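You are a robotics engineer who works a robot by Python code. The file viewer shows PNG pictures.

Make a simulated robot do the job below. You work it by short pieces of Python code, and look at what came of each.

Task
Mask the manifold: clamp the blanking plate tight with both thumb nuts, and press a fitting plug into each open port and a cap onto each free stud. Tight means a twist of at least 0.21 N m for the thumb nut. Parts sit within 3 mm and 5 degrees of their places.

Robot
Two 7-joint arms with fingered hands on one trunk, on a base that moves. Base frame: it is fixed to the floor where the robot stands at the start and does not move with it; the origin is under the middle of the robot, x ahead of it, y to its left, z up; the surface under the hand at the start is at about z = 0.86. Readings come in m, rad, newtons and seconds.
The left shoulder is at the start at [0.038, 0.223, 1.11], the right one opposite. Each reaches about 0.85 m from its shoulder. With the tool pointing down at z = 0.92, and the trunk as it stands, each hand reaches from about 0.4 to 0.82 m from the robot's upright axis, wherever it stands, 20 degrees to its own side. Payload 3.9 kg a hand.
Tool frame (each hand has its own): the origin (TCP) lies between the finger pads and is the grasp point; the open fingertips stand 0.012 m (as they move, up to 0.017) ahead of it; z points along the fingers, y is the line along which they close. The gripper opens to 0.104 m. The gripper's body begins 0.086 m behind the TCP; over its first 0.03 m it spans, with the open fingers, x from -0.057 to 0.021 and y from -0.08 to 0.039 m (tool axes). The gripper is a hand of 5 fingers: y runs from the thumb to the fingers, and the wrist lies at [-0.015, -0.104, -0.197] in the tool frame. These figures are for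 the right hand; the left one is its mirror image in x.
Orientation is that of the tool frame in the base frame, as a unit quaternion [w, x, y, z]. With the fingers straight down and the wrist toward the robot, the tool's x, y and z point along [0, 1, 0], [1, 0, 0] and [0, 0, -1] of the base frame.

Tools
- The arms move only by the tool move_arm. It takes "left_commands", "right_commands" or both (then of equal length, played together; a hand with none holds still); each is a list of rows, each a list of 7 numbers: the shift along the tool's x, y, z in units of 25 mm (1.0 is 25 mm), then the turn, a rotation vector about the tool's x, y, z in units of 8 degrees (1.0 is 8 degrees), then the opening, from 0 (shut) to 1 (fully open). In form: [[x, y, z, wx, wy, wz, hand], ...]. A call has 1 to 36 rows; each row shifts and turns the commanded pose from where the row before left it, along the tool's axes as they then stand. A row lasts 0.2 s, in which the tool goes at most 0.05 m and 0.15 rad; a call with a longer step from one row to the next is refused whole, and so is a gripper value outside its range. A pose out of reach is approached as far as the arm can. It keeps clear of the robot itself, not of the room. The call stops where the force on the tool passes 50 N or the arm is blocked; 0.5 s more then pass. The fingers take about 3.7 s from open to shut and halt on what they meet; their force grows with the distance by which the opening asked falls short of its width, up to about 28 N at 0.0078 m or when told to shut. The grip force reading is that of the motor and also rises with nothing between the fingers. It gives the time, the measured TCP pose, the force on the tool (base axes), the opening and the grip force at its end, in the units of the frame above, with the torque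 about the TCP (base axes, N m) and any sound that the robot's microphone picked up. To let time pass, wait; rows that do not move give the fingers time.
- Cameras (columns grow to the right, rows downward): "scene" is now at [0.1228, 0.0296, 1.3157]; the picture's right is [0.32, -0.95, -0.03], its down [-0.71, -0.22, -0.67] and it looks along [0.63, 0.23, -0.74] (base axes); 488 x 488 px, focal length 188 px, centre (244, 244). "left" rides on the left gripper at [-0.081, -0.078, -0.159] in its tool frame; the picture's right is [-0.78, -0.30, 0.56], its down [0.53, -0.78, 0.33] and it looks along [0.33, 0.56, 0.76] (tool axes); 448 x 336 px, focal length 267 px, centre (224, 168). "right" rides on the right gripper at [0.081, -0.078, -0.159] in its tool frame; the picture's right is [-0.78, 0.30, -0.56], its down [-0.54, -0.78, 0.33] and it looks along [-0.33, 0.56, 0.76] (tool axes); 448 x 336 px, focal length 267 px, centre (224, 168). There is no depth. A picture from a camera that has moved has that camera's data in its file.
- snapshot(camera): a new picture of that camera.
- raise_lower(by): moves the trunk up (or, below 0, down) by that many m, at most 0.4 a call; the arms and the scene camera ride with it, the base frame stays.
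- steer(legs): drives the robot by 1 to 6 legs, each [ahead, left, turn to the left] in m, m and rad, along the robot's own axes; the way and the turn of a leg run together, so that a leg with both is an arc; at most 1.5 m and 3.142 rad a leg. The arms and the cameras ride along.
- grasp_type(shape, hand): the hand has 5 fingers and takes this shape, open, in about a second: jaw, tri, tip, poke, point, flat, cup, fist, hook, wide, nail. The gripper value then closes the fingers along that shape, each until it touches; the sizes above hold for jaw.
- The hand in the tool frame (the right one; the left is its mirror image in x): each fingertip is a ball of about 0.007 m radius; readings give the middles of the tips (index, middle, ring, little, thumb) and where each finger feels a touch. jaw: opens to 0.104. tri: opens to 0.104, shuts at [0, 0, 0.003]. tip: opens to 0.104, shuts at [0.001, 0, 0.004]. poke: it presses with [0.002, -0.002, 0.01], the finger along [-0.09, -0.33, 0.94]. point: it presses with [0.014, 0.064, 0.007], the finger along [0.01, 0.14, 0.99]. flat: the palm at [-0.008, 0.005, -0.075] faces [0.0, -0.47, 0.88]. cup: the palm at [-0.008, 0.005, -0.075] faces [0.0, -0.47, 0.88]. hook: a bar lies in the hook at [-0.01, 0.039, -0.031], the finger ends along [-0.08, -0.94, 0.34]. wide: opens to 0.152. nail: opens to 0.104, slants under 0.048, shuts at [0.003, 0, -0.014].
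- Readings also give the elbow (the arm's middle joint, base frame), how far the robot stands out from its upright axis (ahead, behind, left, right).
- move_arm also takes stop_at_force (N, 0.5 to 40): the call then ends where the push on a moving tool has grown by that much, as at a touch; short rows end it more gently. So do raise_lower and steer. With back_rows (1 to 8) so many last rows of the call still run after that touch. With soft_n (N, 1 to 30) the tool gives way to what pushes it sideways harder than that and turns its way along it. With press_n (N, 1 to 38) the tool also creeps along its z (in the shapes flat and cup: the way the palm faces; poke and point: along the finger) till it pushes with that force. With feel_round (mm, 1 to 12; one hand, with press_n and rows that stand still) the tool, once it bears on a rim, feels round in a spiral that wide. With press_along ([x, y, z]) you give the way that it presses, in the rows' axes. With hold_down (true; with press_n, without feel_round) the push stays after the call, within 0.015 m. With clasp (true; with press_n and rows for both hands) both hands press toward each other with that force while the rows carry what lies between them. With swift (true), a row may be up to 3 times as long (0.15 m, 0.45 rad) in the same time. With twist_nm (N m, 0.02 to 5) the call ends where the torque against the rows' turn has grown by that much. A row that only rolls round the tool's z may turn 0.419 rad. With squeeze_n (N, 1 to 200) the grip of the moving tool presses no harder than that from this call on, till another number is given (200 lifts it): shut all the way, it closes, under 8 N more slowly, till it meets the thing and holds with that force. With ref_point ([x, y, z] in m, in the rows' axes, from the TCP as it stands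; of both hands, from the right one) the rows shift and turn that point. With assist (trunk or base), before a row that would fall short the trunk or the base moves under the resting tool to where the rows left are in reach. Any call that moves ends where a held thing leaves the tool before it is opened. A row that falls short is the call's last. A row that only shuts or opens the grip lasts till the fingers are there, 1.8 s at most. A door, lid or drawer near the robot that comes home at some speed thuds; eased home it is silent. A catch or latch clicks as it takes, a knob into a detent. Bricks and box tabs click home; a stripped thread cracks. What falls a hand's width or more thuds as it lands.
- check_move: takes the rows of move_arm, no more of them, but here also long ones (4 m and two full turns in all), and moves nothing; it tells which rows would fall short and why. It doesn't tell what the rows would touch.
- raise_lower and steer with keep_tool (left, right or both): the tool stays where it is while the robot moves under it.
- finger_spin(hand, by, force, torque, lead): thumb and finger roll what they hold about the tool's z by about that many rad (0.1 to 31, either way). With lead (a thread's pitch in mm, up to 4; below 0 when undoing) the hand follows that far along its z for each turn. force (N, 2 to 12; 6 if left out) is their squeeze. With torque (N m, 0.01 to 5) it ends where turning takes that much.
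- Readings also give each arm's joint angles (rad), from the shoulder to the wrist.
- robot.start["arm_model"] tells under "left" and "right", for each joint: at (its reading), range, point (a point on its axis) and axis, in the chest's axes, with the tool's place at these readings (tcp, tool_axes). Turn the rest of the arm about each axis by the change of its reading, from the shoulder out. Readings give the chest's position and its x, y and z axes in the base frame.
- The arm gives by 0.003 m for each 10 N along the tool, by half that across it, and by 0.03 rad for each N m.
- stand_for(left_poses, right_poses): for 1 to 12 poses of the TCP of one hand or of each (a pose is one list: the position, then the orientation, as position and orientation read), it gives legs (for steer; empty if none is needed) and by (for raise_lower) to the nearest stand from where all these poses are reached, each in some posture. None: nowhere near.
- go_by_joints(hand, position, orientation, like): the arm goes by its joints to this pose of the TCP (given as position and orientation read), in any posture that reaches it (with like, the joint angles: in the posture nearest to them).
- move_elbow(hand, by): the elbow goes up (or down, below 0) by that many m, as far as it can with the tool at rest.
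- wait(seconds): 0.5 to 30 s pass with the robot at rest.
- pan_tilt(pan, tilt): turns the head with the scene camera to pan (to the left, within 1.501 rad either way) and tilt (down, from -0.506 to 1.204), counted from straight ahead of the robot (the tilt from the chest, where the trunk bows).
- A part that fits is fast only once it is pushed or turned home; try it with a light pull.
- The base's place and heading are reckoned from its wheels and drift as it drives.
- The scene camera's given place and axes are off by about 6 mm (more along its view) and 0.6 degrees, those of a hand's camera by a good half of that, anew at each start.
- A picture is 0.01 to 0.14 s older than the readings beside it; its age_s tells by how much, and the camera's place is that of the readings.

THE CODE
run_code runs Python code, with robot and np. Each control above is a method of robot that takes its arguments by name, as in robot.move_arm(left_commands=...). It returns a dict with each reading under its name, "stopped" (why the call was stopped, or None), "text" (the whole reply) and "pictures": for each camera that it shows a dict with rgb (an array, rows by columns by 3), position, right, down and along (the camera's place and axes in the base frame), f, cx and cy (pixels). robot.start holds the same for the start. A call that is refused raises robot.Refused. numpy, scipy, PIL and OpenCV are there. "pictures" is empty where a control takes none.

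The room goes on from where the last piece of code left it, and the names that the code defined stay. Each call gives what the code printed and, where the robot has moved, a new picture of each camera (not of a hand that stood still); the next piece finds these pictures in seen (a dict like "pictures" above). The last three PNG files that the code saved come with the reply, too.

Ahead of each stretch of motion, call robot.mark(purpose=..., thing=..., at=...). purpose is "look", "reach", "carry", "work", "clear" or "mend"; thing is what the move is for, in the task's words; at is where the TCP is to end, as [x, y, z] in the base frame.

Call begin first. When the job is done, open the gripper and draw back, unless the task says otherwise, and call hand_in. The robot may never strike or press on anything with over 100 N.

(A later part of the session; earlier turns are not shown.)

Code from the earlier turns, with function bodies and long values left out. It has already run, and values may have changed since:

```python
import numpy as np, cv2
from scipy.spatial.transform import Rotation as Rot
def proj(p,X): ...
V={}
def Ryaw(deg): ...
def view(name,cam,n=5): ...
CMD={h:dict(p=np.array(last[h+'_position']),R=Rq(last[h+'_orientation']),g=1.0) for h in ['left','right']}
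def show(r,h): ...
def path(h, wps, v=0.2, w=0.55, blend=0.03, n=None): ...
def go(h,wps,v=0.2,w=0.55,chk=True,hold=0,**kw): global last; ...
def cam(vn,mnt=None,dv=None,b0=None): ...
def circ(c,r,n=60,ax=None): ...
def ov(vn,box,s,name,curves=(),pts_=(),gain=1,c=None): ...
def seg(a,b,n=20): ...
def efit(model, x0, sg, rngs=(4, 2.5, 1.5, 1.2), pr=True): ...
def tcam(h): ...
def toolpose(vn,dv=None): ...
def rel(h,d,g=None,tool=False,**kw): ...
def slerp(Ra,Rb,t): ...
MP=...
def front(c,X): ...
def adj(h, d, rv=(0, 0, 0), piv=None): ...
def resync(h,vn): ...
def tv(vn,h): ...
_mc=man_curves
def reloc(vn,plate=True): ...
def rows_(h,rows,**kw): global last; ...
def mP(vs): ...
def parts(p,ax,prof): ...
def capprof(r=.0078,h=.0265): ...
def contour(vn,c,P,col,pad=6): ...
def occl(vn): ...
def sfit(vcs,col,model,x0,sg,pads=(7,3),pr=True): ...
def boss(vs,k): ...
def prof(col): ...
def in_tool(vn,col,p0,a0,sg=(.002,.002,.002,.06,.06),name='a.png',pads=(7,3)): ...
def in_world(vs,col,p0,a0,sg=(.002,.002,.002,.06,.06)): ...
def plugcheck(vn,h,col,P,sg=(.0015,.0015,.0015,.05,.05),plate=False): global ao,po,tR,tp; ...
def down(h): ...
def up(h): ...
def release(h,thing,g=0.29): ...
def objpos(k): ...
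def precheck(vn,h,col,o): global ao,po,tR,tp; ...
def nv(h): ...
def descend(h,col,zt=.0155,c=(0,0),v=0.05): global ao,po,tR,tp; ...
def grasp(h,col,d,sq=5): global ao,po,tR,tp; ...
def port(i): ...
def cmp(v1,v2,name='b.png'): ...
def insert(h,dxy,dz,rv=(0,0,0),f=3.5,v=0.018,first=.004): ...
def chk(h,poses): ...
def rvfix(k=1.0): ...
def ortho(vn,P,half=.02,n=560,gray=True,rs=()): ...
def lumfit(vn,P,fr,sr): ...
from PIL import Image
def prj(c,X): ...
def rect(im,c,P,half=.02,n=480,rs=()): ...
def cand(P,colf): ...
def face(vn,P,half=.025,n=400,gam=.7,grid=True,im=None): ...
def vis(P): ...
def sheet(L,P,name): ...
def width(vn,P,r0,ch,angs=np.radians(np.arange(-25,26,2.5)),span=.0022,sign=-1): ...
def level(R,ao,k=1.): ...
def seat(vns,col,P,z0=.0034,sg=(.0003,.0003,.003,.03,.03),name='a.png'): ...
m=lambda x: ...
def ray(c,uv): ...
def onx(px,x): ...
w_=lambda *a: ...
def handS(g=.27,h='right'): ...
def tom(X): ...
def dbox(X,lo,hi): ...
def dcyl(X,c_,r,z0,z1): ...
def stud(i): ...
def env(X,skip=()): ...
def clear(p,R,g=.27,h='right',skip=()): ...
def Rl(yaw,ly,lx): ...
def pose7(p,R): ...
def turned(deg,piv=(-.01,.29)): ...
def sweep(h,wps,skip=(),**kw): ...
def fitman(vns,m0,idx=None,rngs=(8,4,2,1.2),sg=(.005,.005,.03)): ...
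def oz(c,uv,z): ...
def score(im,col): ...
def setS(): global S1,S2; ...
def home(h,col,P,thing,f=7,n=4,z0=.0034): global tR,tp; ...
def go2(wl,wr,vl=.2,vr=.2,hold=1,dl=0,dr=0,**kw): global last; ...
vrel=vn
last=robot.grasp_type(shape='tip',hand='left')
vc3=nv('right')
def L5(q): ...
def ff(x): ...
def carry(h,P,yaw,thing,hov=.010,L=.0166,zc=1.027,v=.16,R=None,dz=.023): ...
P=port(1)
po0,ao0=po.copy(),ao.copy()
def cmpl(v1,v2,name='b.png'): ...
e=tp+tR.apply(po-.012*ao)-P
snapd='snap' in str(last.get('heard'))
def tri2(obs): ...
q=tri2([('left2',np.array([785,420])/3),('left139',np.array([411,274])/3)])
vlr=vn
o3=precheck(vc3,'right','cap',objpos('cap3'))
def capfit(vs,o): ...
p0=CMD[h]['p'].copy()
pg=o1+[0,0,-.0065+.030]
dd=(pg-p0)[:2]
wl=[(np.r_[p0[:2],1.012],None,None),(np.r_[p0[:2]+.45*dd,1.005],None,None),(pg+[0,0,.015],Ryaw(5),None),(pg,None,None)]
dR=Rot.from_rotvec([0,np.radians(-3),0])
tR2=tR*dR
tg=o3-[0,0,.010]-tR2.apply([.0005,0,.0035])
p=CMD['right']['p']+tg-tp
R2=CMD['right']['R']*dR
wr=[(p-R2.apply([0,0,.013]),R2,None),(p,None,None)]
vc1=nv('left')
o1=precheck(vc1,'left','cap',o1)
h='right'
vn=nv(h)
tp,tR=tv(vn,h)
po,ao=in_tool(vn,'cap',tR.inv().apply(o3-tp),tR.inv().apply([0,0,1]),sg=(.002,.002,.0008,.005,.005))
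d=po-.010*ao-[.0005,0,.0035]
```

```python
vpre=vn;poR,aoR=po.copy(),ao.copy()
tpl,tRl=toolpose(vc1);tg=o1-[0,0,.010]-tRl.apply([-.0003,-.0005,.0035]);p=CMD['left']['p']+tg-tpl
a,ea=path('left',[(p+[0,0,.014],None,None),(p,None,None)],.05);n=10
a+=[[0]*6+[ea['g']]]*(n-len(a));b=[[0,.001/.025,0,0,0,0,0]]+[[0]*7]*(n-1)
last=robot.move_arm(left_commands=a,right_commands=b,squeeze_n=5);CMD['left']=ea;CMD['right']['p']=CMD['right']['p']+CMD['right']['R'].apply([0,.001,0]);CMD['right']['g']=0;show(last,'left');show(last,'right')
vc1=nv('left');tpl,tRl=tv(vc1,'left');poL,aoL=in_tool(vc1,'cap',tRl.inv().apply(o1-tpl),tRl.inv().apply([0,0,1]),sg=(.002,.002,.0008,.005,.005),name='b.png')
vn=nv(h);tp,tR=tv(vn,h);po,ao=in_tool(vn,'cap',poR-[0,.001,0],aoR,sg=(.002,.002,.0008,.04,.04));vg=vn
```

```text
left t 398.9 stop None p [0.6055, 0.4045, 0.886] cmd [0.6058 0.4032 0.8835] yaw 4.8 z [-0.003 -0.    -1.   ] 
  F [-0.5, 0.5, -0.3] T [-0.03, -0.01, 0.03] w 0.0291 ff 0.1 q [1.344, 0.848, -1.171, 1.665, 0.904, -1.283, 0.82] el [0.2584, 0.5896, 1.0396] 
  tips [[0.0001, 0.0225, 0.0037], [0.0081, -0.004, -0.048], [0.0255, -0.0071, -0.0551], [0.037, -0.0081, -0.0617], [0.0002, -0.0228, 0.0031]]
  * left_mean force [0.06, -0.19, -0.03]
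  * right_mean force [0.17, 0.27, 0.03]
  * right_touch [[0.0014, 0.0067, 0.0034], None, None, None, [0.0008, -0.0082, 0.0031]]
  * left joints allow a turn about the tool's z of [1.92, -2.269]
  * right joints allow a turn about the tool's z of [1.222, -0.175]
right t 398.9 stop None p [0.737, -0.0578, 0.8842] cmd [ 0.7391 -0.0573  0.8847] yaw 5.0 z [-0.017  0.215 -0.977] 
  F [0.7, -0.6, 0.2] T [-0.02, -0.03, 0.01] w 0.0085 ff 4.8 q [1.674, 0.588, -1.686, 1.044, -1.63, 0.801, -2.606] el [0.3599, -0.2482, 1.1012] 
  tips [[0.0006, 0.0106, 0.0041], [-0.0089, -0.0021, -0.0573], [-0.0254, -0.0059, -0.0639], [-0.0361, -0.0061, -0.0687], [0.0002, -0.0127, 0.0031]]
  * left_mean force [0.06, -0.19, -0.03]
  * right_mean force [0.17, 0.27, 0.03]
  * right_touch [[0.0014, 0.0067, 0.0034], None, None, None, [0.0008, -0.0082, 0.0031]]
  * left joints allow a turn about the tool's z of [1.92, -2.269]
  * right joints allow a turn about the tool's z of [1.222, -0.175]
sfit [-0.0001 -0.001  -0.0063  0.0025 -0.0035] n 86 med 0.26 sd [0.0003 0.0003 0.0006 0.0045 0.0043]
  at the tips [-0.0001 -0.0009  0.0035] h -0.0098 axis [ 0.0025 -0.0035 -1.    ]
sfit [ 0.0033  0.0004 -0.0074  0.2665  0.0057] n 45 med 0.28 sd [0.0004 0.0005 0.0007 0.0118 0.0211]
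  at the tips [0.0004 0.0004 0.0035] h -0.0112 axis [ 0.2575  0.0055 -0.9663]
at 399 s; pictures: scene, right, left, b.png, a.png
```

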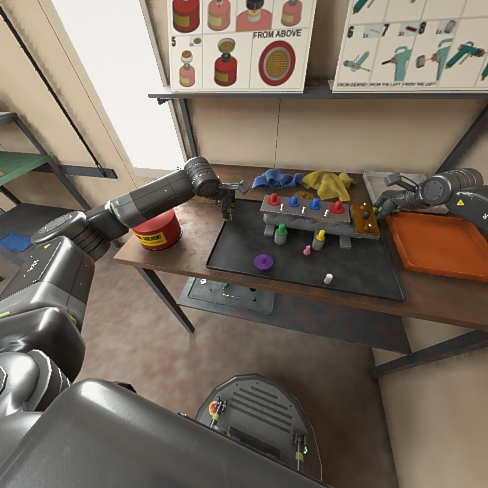

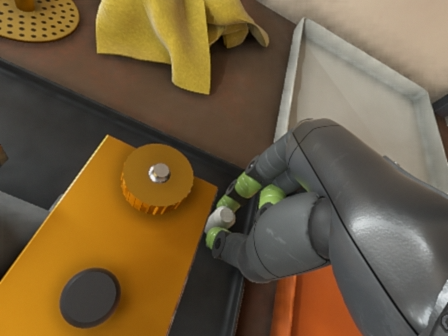

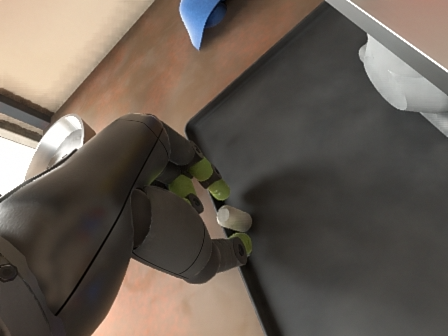

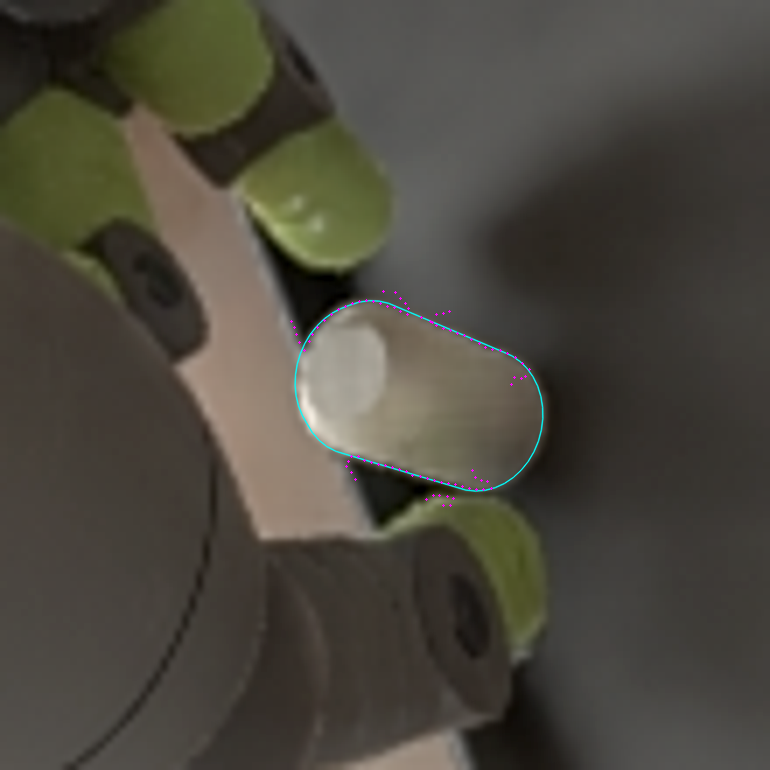

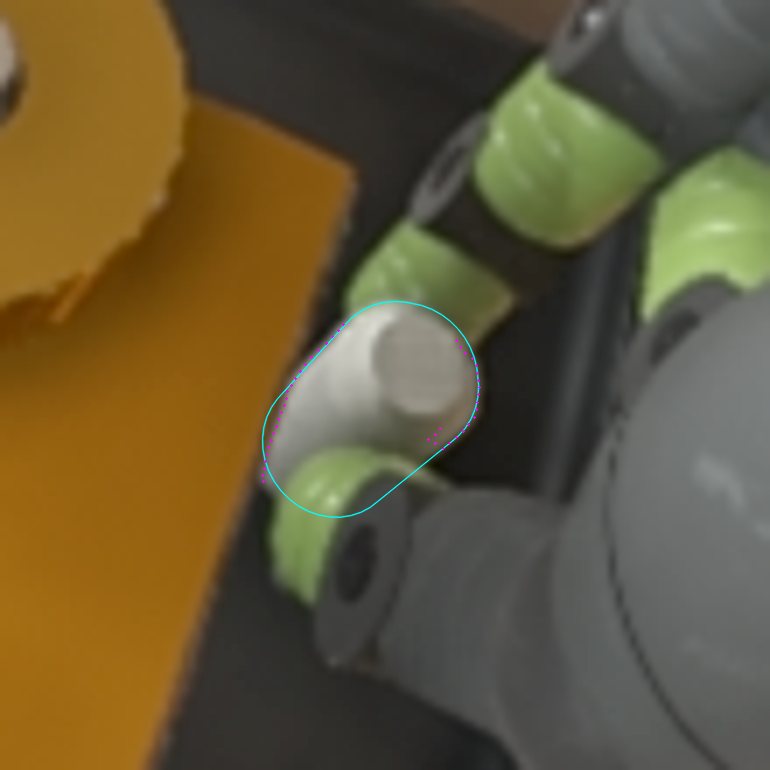

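```python
po=np.array([.003,-.0003,-.0072]);ao=aoR.copy()
P=stud(3);Rp=level(Rl(-12,12.5,0),ao);tg=P+[0,0,.006]-Rp.apply(po-.027*ao);p0=CMD[h]['p'].copy();dd=(tg-p0)[:2];print(tg,clear(tg-[0,0,.026],Rp,.28,skip=('stud3',)))
wr=[(p0+[0,0,.012],None,0),(p0+[0,-.004,.085],None,0),(np.r_[p0[:2]+.2*dd,1.018],slerp(CMD[h]['R'],Rp,.3),0),(np.r_[p0[:2]+.94*dd,1.022],Rp,0),(tg,None,0)];sweep(h,wr,v=.15,skip=('cap3','tray'))
robot.mark(purpose="carry",thing="cap",at=list(tg-[0,0,.026]))
CMD['left']['g']=0
go2([(CMD['left']['p'],None,0)],wr,vr=.15,hold=1,squeeze_n=5)
vgl=nv('left');tpl,tRl=tv(vgl,'left');poL2,aoL2=in_tool(vgl,'cap',poL,aoL,sg=(.001,.001,.0008,.03,.03),name='b.png')
po0,ao0=po.copy(),ao.copy();vn=nv(h);e=plugcheck(vn,h,'cap',P,sg=(.001,.001,.0008,.03,.03))
ov(vn,(0,0,448,336),3,'c.png',curves=[X for X in _mc(MP,cam(vn))[4:] if front(cam(vn),X).all()],gain=1.2);
```

```text
[0.6113 0.0954 1.0036] (np.float64(0.007645228128061366), 'plug4', 0)
13 ['14 flange', '14 flange', '14 flange', '13 flange', '14 flange', '15 flange', '19 flange', '28 flange', '29 nut', '32 nut', '37 nut', '45 nut', '46 knob', '45 knob', '45 knob', '47 knob', '42 plug4', '35 plug4', '30 plug4', '28 plug4', '27 plug4', '27 plug4', '25 plug4', '21 stud3', '18 stud3', '16 stud3']
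left t 402.1 stop None p [0.6054, 0.4049, 0.8859] cmd [0.6058 0.4032 0.8835] yaw 4.8 z [-0.003 -0.    -1.   ] 
  F [0.4, -0.9, -0.5] T [0.0, -0.02, 0.0] w 0.0106 ff 4.5 q [1.356, 0.852, -1.192, 1.662, 0.911, -1.274, 0.827] el [0.2598, 0.5915, 1.0405] 
  tips [[-0.0008, 0.0116, 0.0041], [0.0078, -0.0024, -0.0571], [0.0251, -0.0057, -0.0643], [0.0372, -0.006, -0.0697], [-0.0006, -0.0124, 0.0028]]
  * left_touch [[-0.001, 0.0072, 0.004], None, None, None, [0.0011, -0.0064, 0.0032]]
  * right_touch [[0.0025, 0.0064, 0.0033], None, None, None, [0.001, -0.0085, 0.0035]]
  * left joints allow a turn about the tool's z of [1.92, -2.269]
  * right joints allow a turn about the tool's z of [1.745, -1.047]
right t 402.1 stop None p [0.61, 0.0929, 1.0045] cmd [0.6113 0.0954 1.0036] yaw -11.9 z [ 0.049  0.211 -0.976] 
  F [-0.1, -0.2, 0.5] T [0.03, -0.02, 0.04] w 0.0084 ff 4.7 q [2.019, 0.463, -1.765, 1.641, -1.902, 1.246, -1.55] el [0.3612, -0.2159, 1.2021] 
  tips [[0.0006, 0.0106, 0.0041], [-0.0089, -0.0021, -0.0573], [-0.0251, -0.0048, -0.0638], [-0.0373, -0.0056, -0.0696], [-0.0001, -0.0135, 0.0032]]
  * left_touch [[-0.001, 0.0072, 0.004], None, None, None, [0.0011, -0.0064, 0.0032]]
  * right_touch [[0.0025, 0.0064, 0.0033], None, None, None, [0.001, -0.0085, 0.0035]]
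  * left joints allow a turn about the tool's z of [1.92, -2.269]
  * right joints allow a turn about the tool's z of [1.745, -1.047]
sfit [ 0.0002 -0.     -0.0066 -0.014  -0.0137] n 26 med 0.14 sd [0.0006 0.0006 0.0007 0.0238 0.0243]
  at the tips [0.0004 0.0001 0.0035] h -0.0101 axis [-0.014  -0.0137 -0.9998]
fit [ 0.0003 -0.0001 -0.0001 -0.0007  0.0002  0.0009] n 102 med 0.31 sd [0.0002 0.0002 0.0002 0.0008 0.0008 0.0006]
sfit [ 0.0038 -0.0005 -0.0068  0.2485  0.0048] n 33 med 0.14 sd [0.0004 0.0005 0.0007 0.0097 0.0189]
  at the tips [ 0.0012 -0.0005  0.0035] h -0.0106 axis [ 0.2411  0.0046 -0.9705]
  top [-0.0016  0.0004  0.0348] axis [0.0043 0.024  0.9997] tip [-0.0017 -0.0002  0.0078] tcp [0.6098 0.0949 1.0057]
at 402 s; pictures: scene, right, left, b.png, a.png, c.png
```

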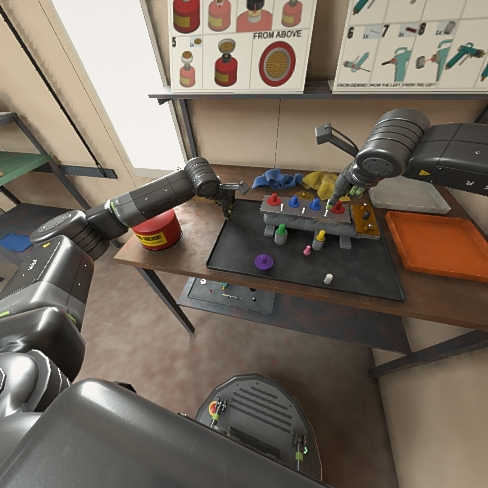

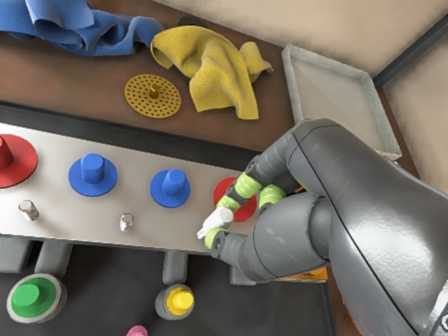

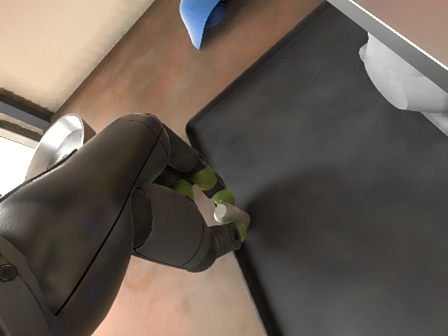

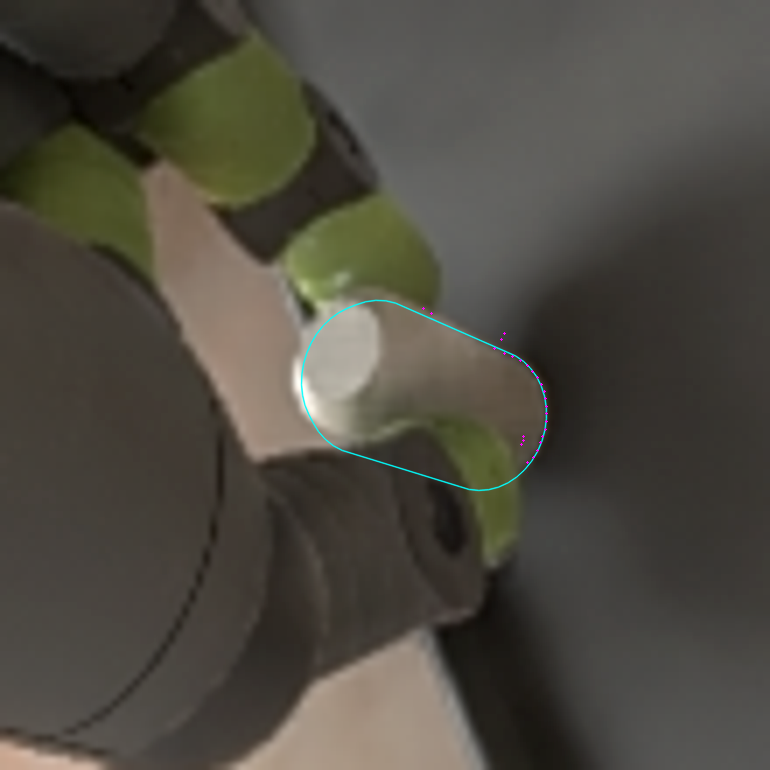

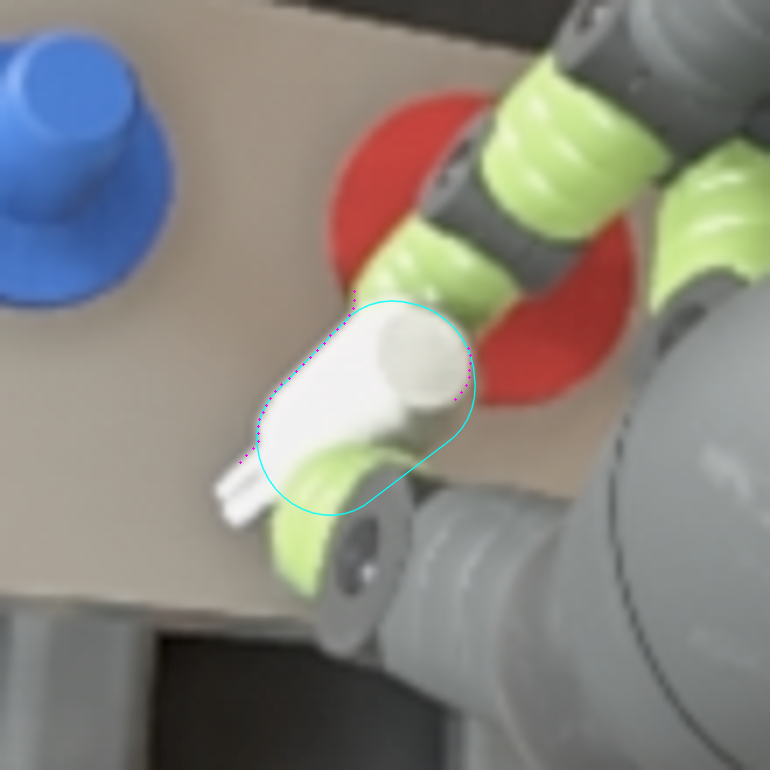

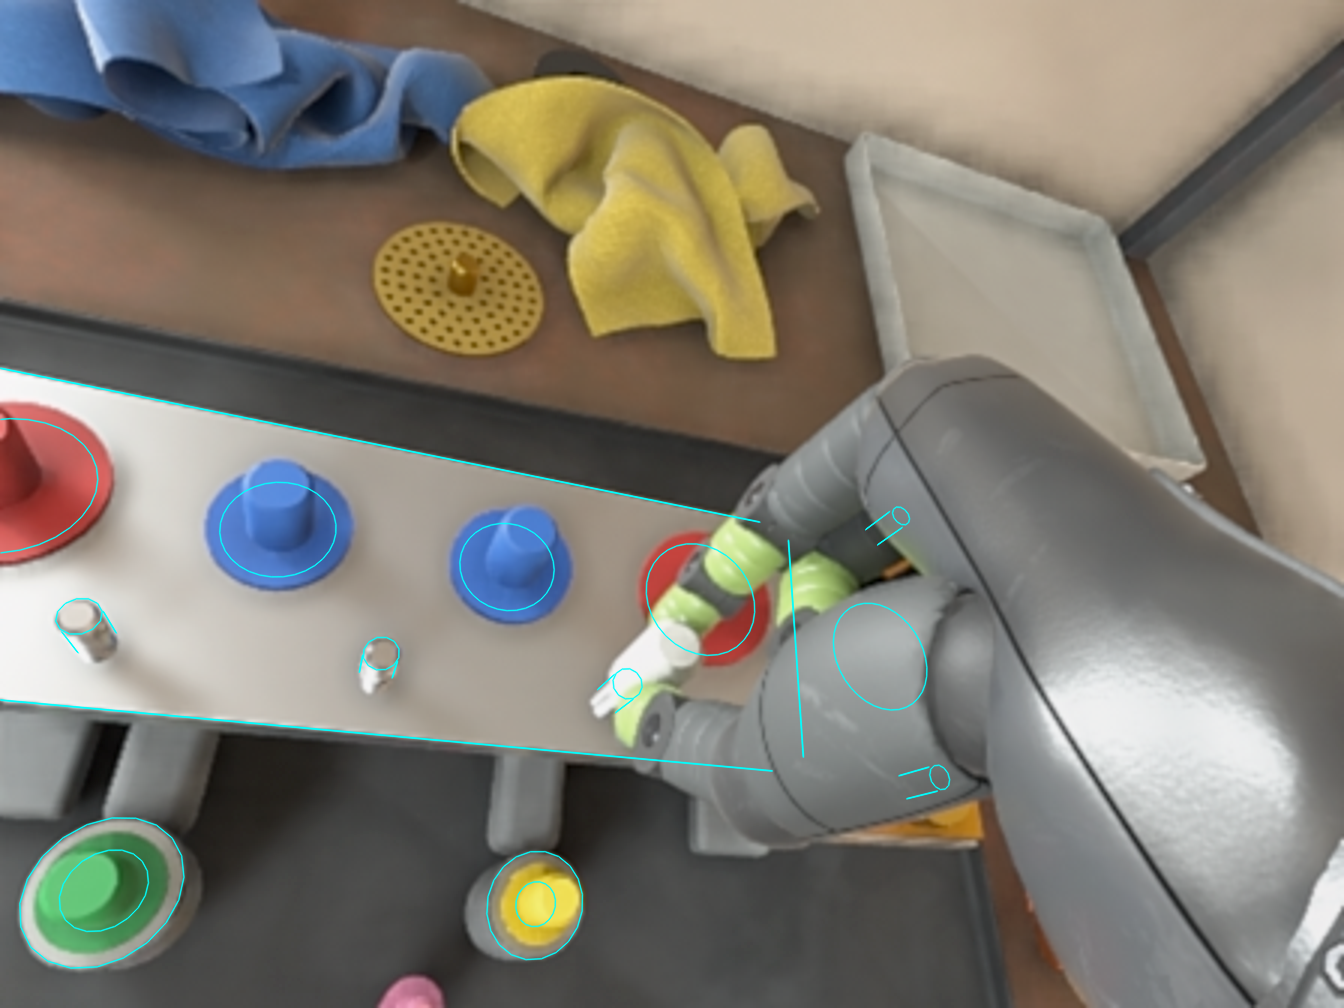

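```python
def capcurves(c,p,a,rt=.0052,L=.0273):
    a=np.array(a)/np.linalg.norm(a);v=p-c['position'];s=np.cross(v,a);s/=np.linalg.norm(s);f=np.cross(s,a);f*=-np.sign(f@v)
    t=np.radians(np.linspace(-85,85,18))[:,None]
    return [circ(p,rt,28,ax=a+[1e-6,0,0])]+[seg(p-.0045*a+k*.0078*s,p-(L-.001)*a+k*.0078*s,14) for k in(1,-1)]+[p-L*a+.0078*(f*np.cos(t)+s*np.sin(t))]
def capedge(vn,p0,a0,sg=(.001,.001,.0005,.03,.03,1e-5),rt=.0052,name='a.png',rngs=(2,1.2,1.0)):
    hh=V[vn]['cam'];c=tcam(hh);a0=np.array(a0)/-a0[2];keep=V[vn].get('mask');V[vn]['mask']=occl(vn)
    m=lambda x:[(vn,c,X,None) for X in capcurves(c,x[:3],[x[3],x[4],-1],x[5])]
    x=efit(m,[*p0,a0[0],a0[1],rt],sg,rngs=rngs);V[vn]['mask']=keep
    a=np.array([x[3],x[4],-1]);a/=np.linalg.norm(a);print('   at tips',x[:3]+a*(.0035-x[2])/a[2],'bottom',x[:3]-.0273*a)
    u=proj(c,x[:3]-.013*a).astype(int)
    im=ov(vn,(u[0]-35,u[1]-35,u[0]+35,u[1]+35),10,name,curves=[q[2] for q in m(x)],pts_=np.concatenate([e[ok] for e,n,ok,_ in efit.E]),c=c)
    return x[:3],a
capedge(vpre,poR,aoR,sg=(.001,.001,.0003,.005,.005,.001),name='b.png')
capedge(vc1,poL,aoL,sg=(.001,.001,.0003,.005,.005,.001),name=None)
capedge(vgl,poL+[0,.002,0],aoL+[0,.05,0],name='c.png')
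po,ao=capedge(vn,[.0035,-.0003,-.0072],ao);print(tp+tR.apply(po-.0273*ao)-P,tR.apply(ao))
```

```text
fit [ 0.0027  0.0009 -0.0074  0.2219  0.0044  0.0049] n 68 med 0.13 sd [0.0002 0.0002 0.0003 0.0034 0.0037 0.0001]
   at tips [0.0003 0.0008 0.0035] bottom [-0.0032  0.0007  0.0193]
fit [ 0.0001 -0.0009 -0.0064  0.0098 -0.0007  0.005 ] n 72 med 0.17 sd [0.0001 0.0001 0.0003 0.0035 0.0036 0.0001]
   at tips [-0.     -0.0009  0.0035] bottom [-0.0002 -0.0009  0.0209]
fit [ 0.0011  0.0027 -0.0066  0.0159  0.1004  0.0052] n 45 med 0.1 sd [0.0002 0.0002 0.0004 0.0052 0.0064 0.    ]
   at tips [0.0009 0.0017 0.0035] bottom [ 0.0006 -0.      0.0206]
fit [ 0.0032  0.0009 -0.0071  0.2222  0.0516  0.0052] n 46 med 0.12 sd [0.0002 0.0002 0.0004 0.0054 0.01   0.    ]
   at tips [0.0009 0.0004 0.0035] bottom [-0.0027 -0.0004  0.0195]
[-0.0015 -0.0002  0.0077] [ 0.0438 -0.0097  0.999 ]
at 402 s; pictures: b.png, c.png, a.png
```

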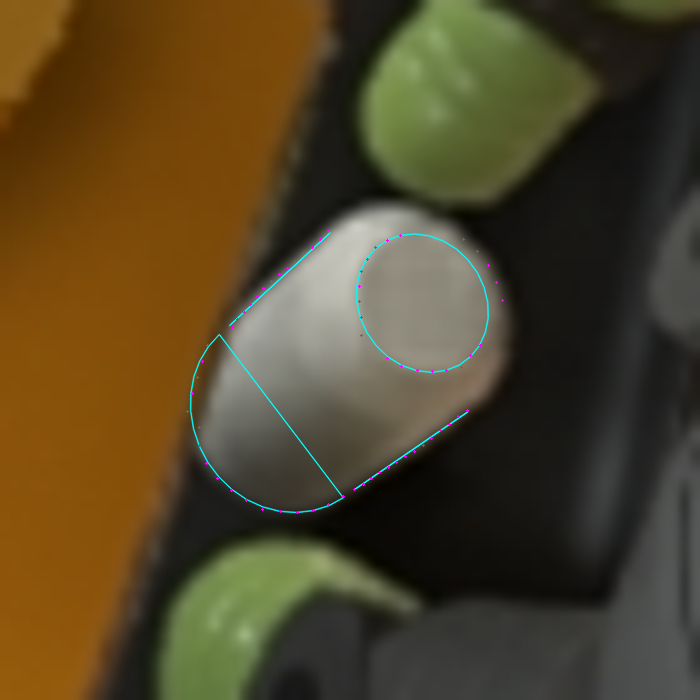

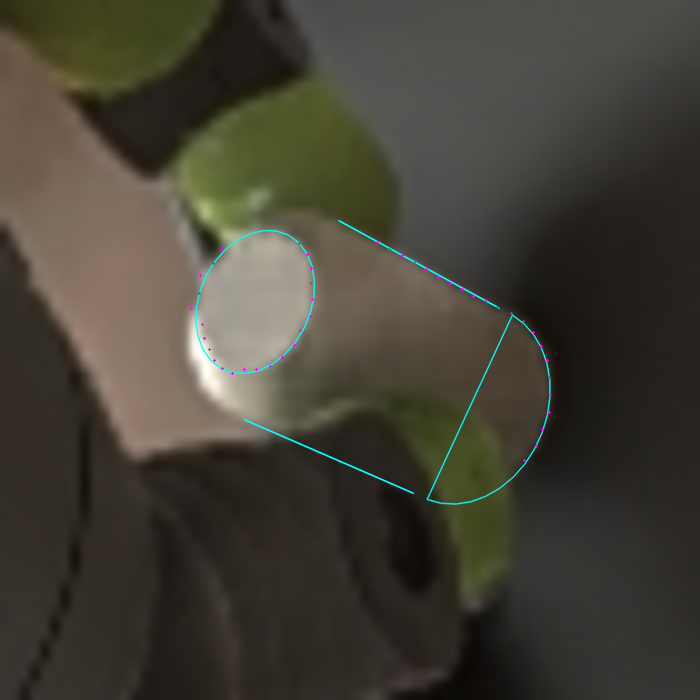

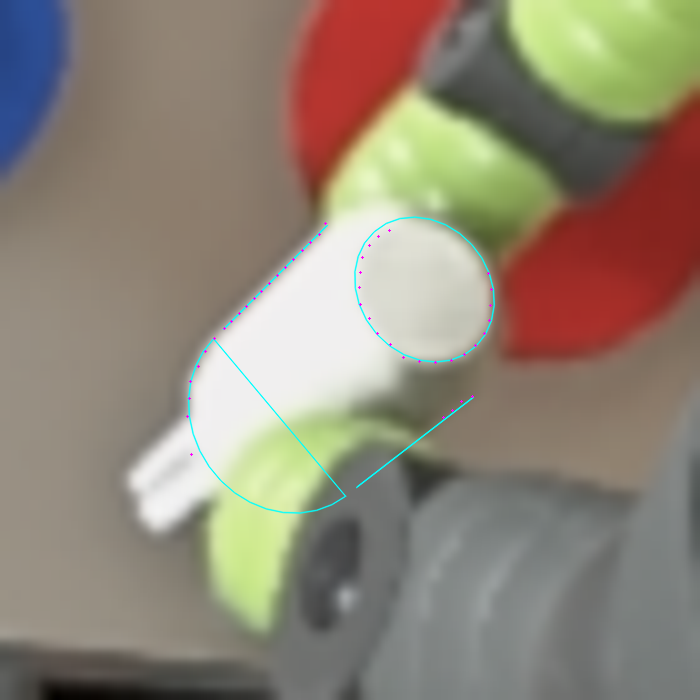

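```python
capedge.__defaults__=((.001,.001,.0005,.03,.03,1e-5),.005,'a.png',(2,1.2,1.0))
po,ao=capedge(vn,po,ao);e=tp+tR.apply(po-.0273*ao)-P;print(e)
def capon(h,e,rv,f=3.0,depth=.024):
    piv=CMD[h]['p']+tR.apply(po-.0273*ao);first=max(e[2]-.003,.001);p,R=adj(h,np.array([-e[0],-e[1],-first]),rv,piv)
    return go(h,[(p,R,0),(p-[0,0,e[2]+depth-first],R,0)],v=.015,w=.15,stop_at_force=f,hold=2)
def capcheck(h,P,sgz=.0005):
    global tp,tR,po,ao,vn
    vn=nv(h);view(vn,h);reloc(vn,False);tp,tR=toolpose(vn);po,ao=capedge(vn,po,ao,sg=(.001,.001,sgz,.04,.04,1e-5),rngs=(3,2,1.2,1.0))
    e=tp+tR.apply(po-.0273*ao)-P;print('  mouth',e,'axis',tR.apply(ao),'tcp',tp);return e
robot.mark(purpose="work",thing="cap",at=list(CMD[h]['p']-[0,0,.028]))
capon(h,e,rvfix(.8))
e=capcheck(h,P)
```

```text
fit [ 0.0031  0.0008 -0.0071  0.2186  0.0428  0.005 ] n 46 med 0.12 sd [0.0002 0.0002 0.0004 0.0049 0.0097 0.    ]
   at tips [0.0008 0.0004 0.0035] bottom [-0.0027 -0.0003  0.0196]
[-0.0014 -0.0003  0.0076]
right t 405.2 stop stopped in row 13 (right hand): the force on the tool changed by as much as was asked; the commanded pose now lies on the row's line, as far along as the tool got p [0.6105, 0.0961, 0.9773] cmd [0.6122 0.0958 0.972 ] yaw -11.8 z [ 0.069  0.208 -0.976] 
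  F [-0.9, -1.9, 1.9] T [0.0, 0.01, -0.02] w 0.0084 ff 5.0 q [1.977, 0.461, -1.794, 1.67, -1.984, 1.218, -1.491] el [0.3645, -0.216, 1.1946] 
  tips [[0.0006, 0.0106, 0.0041], [-0.0089, -0.0021, -0.0573], [-0.0251, -0.0048, -0.0638], [-0.0373, -0.0056, -0.0696], [-0.0001, -0.0135, 0.0032]]
  * left_touch [[-0.0008, 0.0066, 0.0042], None, None, None, [0.0012, -0.0075, 0.0023]]
  * right_touch [[0.001, 0.0069, 0.0036], None, None, None, [-0.0002, -0.0079, 0.0031]]
  * right joints allow a turn about the tool's z of [1.92, -1.047]
  * stopped in row 13 (right hand) the force on the tool changed by as much as was asked; the commanded pose now lies on the row's line, as far along as the tool got
fit [ 0.0001 -0.0006  0.0005  0.0002  0.0004  0.001 ] n 89 med 0.26 sd [0.0002 0.0002 0.0002 0.0008 0.0009 0.0006]
fit [ 0.0021  0.0008 -0.0072  0.2195  0.0433  0.005 ] n 43 med 0.13 sd [0.0002 0.0002 0.0005 0.0048 0.0076 0.    ]
   at tips [-0.0002  0.0004  0.0035] bottom [-0.0037 -0.0003  0.0194]
  mouth [-0.0004 -0.0002 -0.0196] axis [ 0.0112 -0.0058  0.9999] tcp [0.6105 0.0961 0.9785]
at 405 s; pictures: scene, right, a.png
```

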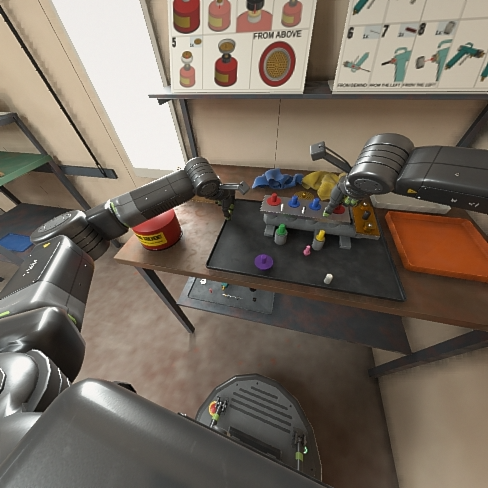

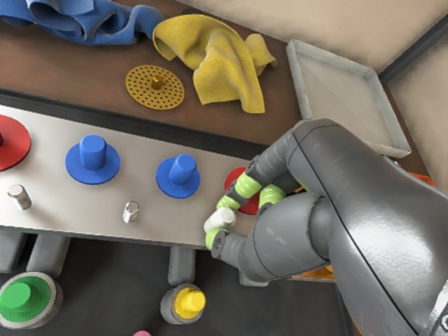

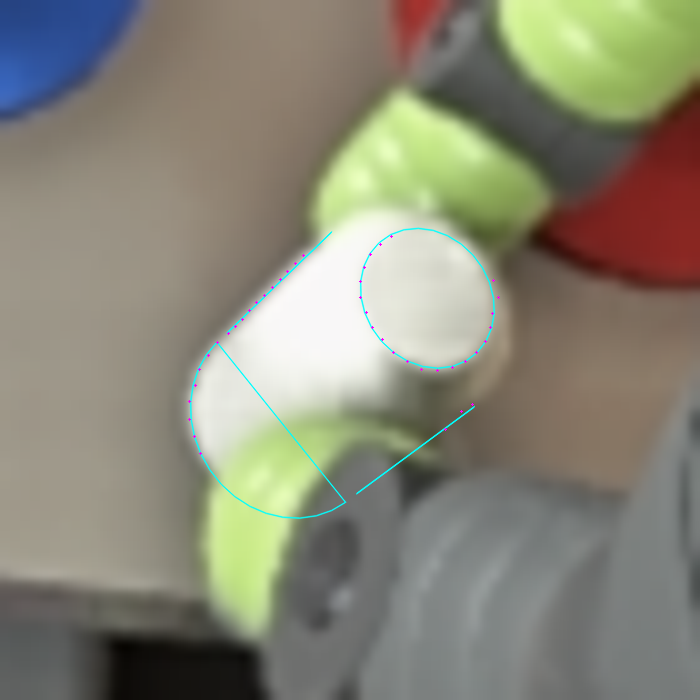

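```python
rows_(h,[[0]*7]*5,press_n=8,press_along=down(h),squeeze_n=6.5);e=capcheck(h,P,.001)
rows_(h,[[0]*7]*6,press_n=1.5,press_along=up(h));e=capcheck(h,P,.001)
```

```text
right t 406.4 stop None p [0.6102, 0.0962, 0.9776] cmd [0.6105 0.0961 0.9773] yaw -11.9 z [ 0.072  0.207 -0.976] 
  F [-0.4, -1.9, 6.8] T [0.01, 0.02, -0.01] w 0.008 ff 6.4 q [1.974, 0.463, -1.794, 1.672, -1.993, 1.213, -1.485] el [0.3654, -0.2146, 1.1942] 
  tips [[0.0006, 0.0106, 0.0041], [-0.0091, -0.0024, -0.0592], [-0.025, -0.0048, -0.0647], [-0.0364, -0.0061, -0.0696], [0.0, -0.0124, 0.0024]]
  * left_mean force [-0.1, -0.13, 0.07]
  * left_touch [[-0.0002, 0.0064, 0.0034], None, None, None, [0.0001, -0.0069, 0.0028]]
  * right_mean force [-0.38, -2.0, 5.21]
  * right_touch [[0.001, 0.0064, 0.0044], None, None, None, [-0.0006, -0.0083, 0.0021]]
  * right joints allow a turn about the tool's z of [1.92, -1.047]
fit [-0.0009  0.0002  0.0004 -0.0004 -0.0008  0.0007] n 91 med 0.22 sd [0.0002 0.0002 0.0001 0.0008 0.0009 0.0006]
fit [ 0.0018  0.0011 -0.0082  0.2121  0.0407  0.005 ] n 43 med 0.13 sd [0.0004 0.0004 0.0007 0.0054 0.0078 0.    ]
   at tips [-0.0007  0.0006  0.0035] bottom [-0.0039 -0.      0.0185]
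  mouth [ 0.0001 -0.0002 -0.02  ] axis [ 0.0064 -0.0151  0.9999] tcp [0.6108 0.0964 0.9772]
right t 408.0 stop None p [0.6114, 0.0954, 0.9834] cmd [0.6102 0.0962 0.9776] yaw -11.8 z [ 0.069  0.208 -0.976] 
  F [-0.5, -1.9, -0.9] T [-0.03, -0.02, 0.03] w 0.0076 ff 2.9 q [1.984, 0.461, -1.787, 1.667, -1.976, 1.225, -1.499] el [0.3638, -0.2159, 1.1925] 
  tips [[0.0009, 0.0113, 0.0058], [-0.0078, -0.0022, -0.0537], [-0.0243, -0.005, -0.062], [-0.0371, -0.0064, -0.0668], [-0.0008, -0.0141, 0.003]]
  * left_mean force [-0.02, -0.14, 0.04]
  * left_touch [[-0.0006, 0.007, 0.0039], None, None, None, [0.0014, -0.0067, 0.0027]]
  * right_mean force [-0.21, -1.34, 1.05]
  * right_touch [[0.0021, 0.0063, 0.0045], None, None, None, [-0.0006, -0.0079, 0.003]]
  * right joints allow a turn about the tool's z of [1.92, -1.047]
fit [-0.0004  0.0001  0.0004  0.0003 -0.0003  0.0005] n 97 med 0.31 sd [0.0002 0.0002 0.0002 0.0008 0.0009 0.0007]
fit [ 0.0023  0.0007 -0.0081  0.2239  0.0781  0.005 ] n 45 med 0.16 sd [0.0004 0.0004 0.0007 0.0053 0.0082 0.    ]
   at tips [-0.0003 -0.0003  0.0035] bottom [-0.0036 -0.0014  0.0184]
  mouth [-0.0009  0.0002 -0.0135] axis [ 0.0473 -0.0072  0.9989] tcp [0.6111 0.0964 0.9837]
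at 408 s; pictures: scene, right, a.png
```

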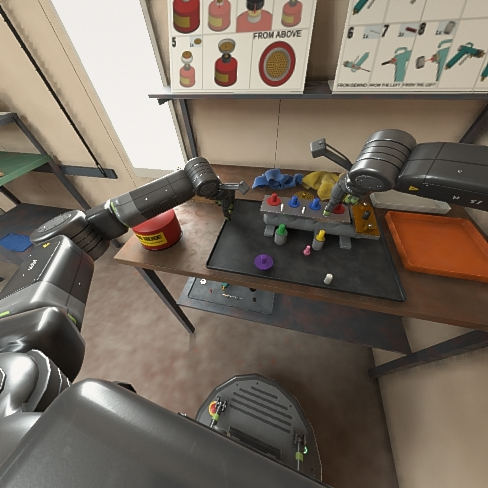

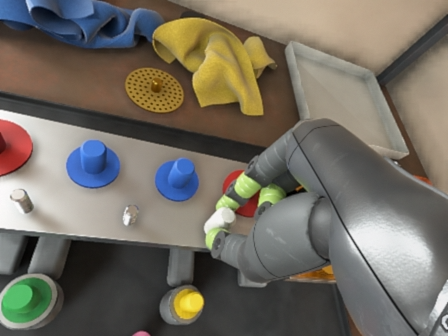

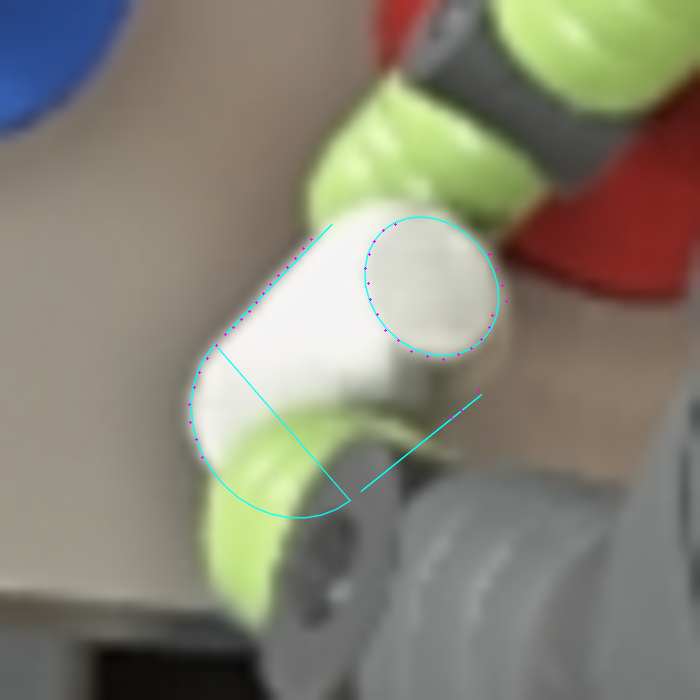

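```python
resync(h,vn)
robot.mark(purpose="mend",thing="cap",at=list(CMD[h]['p']+[0,0,.02]))
rel(h,[0,-.0008,.020],v=.04,hold=1)
e=capcheck(h,P,.0005)
```

```text
right t 410.4 stop None p [0.6104, 0.0949, 1.0045] cmd [0.6113 0.0951 1.0035] yaw -11.8 z [ 0.073  0.206 -0.976] 
  F [1.0, 0.0, 0.1] T [-0.02, -0.02, 0.01] w 0.0075 ff 3.6 q [2.014, 0.464, -1.765, 1.656, -1.937, 1.246, -1.531] el [0.3625, -0.2139, 1.2066] 
  tips [[0.0009, 0.0113, 0.0058], [-0.0078, -0.0022, -0.0537], [-0.0254, -0.0048, -0.0614], [-0.0368, -0.0065, -0.0667], [-0.0008, -0.0141, 0.003]]
  * left_touch [[-0.0011, 0.0071, 0.0037], None, None, None, [0.0001, -0.0068, 0.0031]]
  * right_touch [[0.0018, 0.0059, 0.0055], None, None, None, [-0.001, -0.0079, 0.0029]]
  * right joints allow a turn about the tool's z of [1.745, -1.047]
fit [ 0.0011  0.0003 -0.0006 -0.0012  0.0006  0.0008] n 95 med 0.26 sd [0.0002 0.0002 0.0002 0.0008 0.0008 0.0007]
fit [ 0.0029  0.0005 -0.0082  0.2247  0.0873  0.005 ] n 44 med 0.13 sd [0.0002 0.0002 0.0004 0.0051 0.0107 0.    ]
   at tips [ 0.0003 -0.0005  0.0035] bottom [-0.0031 -0.0018  0.0184]
  mouth [-0.0016 -0.0005  0.0072] axis [ 0.0565 -0.0097  0.9984] tcp [0.6107 0.095  1.0041]
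at 410 s; pictures: scene, right, a.png
```

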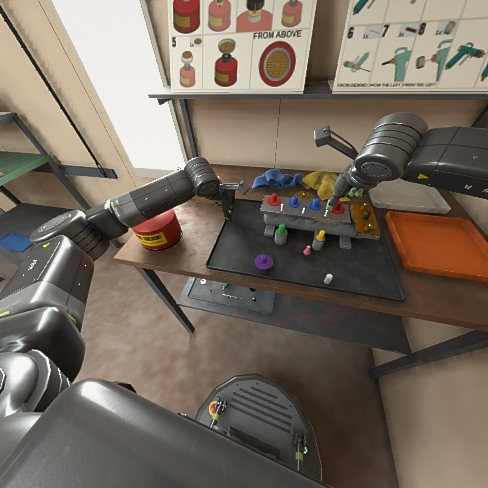

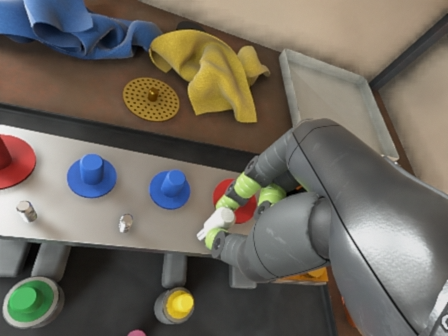

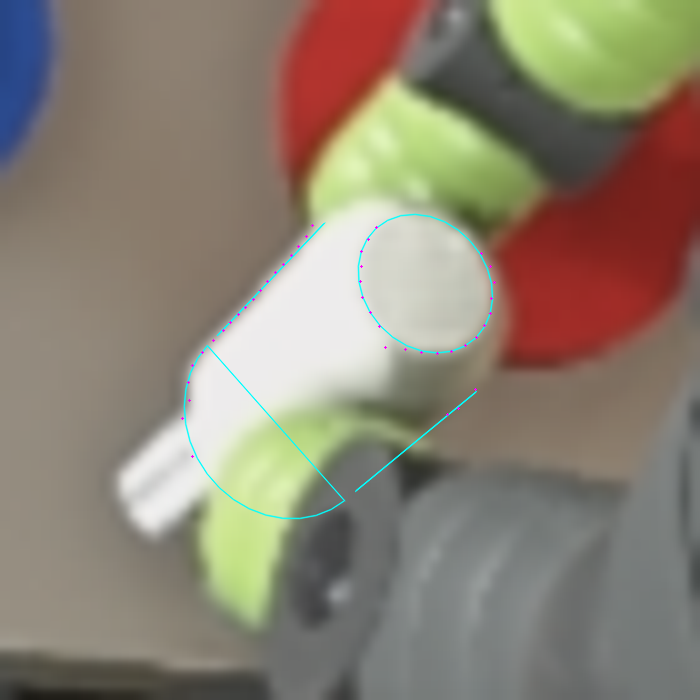

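```python
def capon(h,e,rv,f=3.0,depth=.027,**kw):
    piv=CMD[h]['p']+tR.apply(po-.0273*ao);first=max(e[2]-.003,.001);p,R=adj(h,np.array([-e[0],-e[1],-first]),rv,piv)
    return go(h,[(p,R,0),(p-[0,0,e[2]+depth-first],R,0)],v=.018,w=.15,stop_at_force=f,hold=2,**kw)
robot.mark(purpose="work",thing="cap",at=list(CMD[h]['p']-[0,0,.028]))
capon(h,e-[-.0002,-.0005,0],rvfix(.5),f=7,squeeze_n=7)
e=capcheck(h,P,.001)
```

```text
right t 413.4 stop stopped in row 13 (right hand): the force on the tool changed by as much as was asked; the commanded pose now lies on the row's line, as far along as the tool got p [0.612, 0.0941, 0.9769] cmd [0.6122 0.0952 0.9693] yaw -11.8 z [ 0.102  0.202 -0.974] 
  F [-1.7, 0.3, 3.2] T [-0.01, 0.01, 0.03] w 0.0058 ff 7.5 q [1.969, 0.469, -1.798, 1.695, -2.04, 1.215, -1.463] el [0.365, -0.2179, 1.1919] 
  tips [[0.0002, 0.0103, 0.0038], [-0.0074, -0.002, -0.058], [-0.0241, -0.0045, -0.0642], [-0.0371, -0.0066, -0.0707], [0.0015, -0.0141, 0.0036]]
  * left_touch [[-0.0014, 0.0074, 0.0041], None, None, None, [0.0006, -0.0077, 0.0029]]
  * right_touch [[0.0009, 0.006, 0.0042], None, None, None, [0.0007, -0.009, 0.0051]]
  * right joints allow a turn about the tool's z of [1.92, -1.047]
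  * stopped in row 13 (right hand) the force on the tool changed by as much as was asked; the commanded pose now lies on the row's line, as far along as the tool got
fit [0.     0.     0.0007 0.0007 0.0006 0.0011] n 89 med 0.39 sd [0.0002 0.0002 0.0002 0.0008 0.0009 0.0006]
fit [ 0.0025  0.0007 -0.0088  0.2065  0.0812  0.005 ] n 42 med 0.11 sd [0.0004 0.0004 0.0007 0.0051 0.0085 0.    ]
   at tips [-0.     -0.0003  0.0035] bottom [-0.003  -0.0014  0.0179]
  mouth [ 0.0009 -0.0008 -0.0204] axis [ 0.0105 -0.0199  0.9997] tcp [0.6122 0.095  0.976 ]
at 413 s; pictures: scene, right, a.png
```

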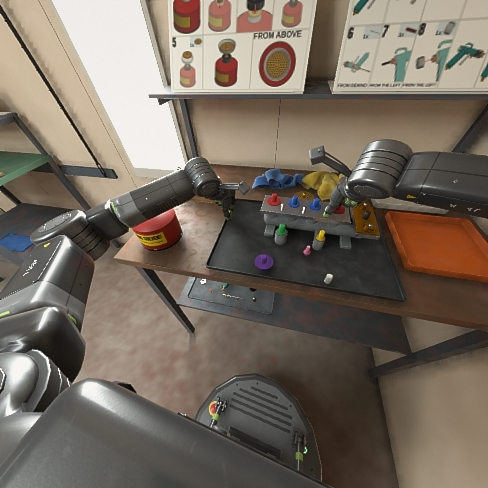

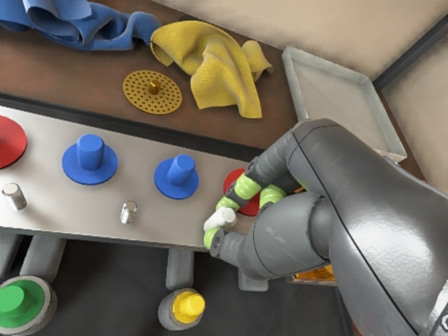

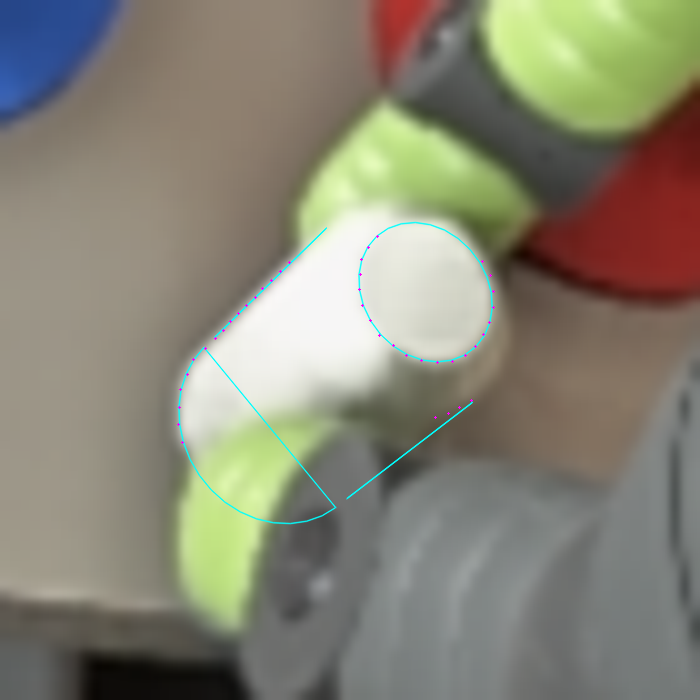

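```python
rows_(h,[[0]*7]*7,press_n=14,press_along=down(h),squeeze_n=9);e=capcheck(h,P,.0015)
```

```text
right t 415.0 stop None p [0.6135, 0.0936, 0.972] cmd [0.612  0.0941 0.9769] yaw -11.7 z [ 0.108  0.204 -0.973] 
  F [-2.5, -0.2, 11.9] T [0.02, 0.07, 0.02] w 0.0074 ff 8.8 q [1.958, 0.469, -1.801, 1.696, -2.058, 1.208, -1.452] el [0.3689, -0.2172, 1.1846] 
  tips [[0.0008, 0.0089, 0.0039], [-0.008, -0.0018, -0.0596], [-0.0253, -0.0046, -0.0662], [-0.0379, -0.0055, -0.0711], [0.0005, -0.0138, 0.0027]]
  * left_mean force [-0.32, -0.04, 0.16]
  * left_touch [[-0.001, 0.0073, 0.0039], None, None, None, [0.0011, -0.0071, 0.0034]]
  * right_mean force [-2.31, 0.04, 9.01]
  * right_touch [[0.0006, 0.0051, 0.0038], None, None, None, [0.0, -0.01, 0.0052]]
  * right joints allow a turn about the tool's z of [2.094, -1.047]
  * heard snap
fit [ 0.0005  0.0008  0.0005 -0.0008  0.0006  0.0012] n 86 med 0.22 sd [0.0002 0.0002 0.0001 0.0008 0.0009 0.0007]
fit [ 0.0026  0.0013 -0.0111  0.2104  0.0767  0.005 ] n 41 med 0.15 sd [0.0005 0.0004 0.0008 0.0056 0.0095 0.    ]
   at tips [-0.0004  0.0002  0.0035] bottom [-0.003  -0.0007  0.0155]
  mouth [ 0.0012 -0.0014 -0.0223] axis [ 0.0045 -0.0179  0.9998] tcp [0.612  0.0949 0.9718]
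at 415 s; pictures: scene, right, a.png
```

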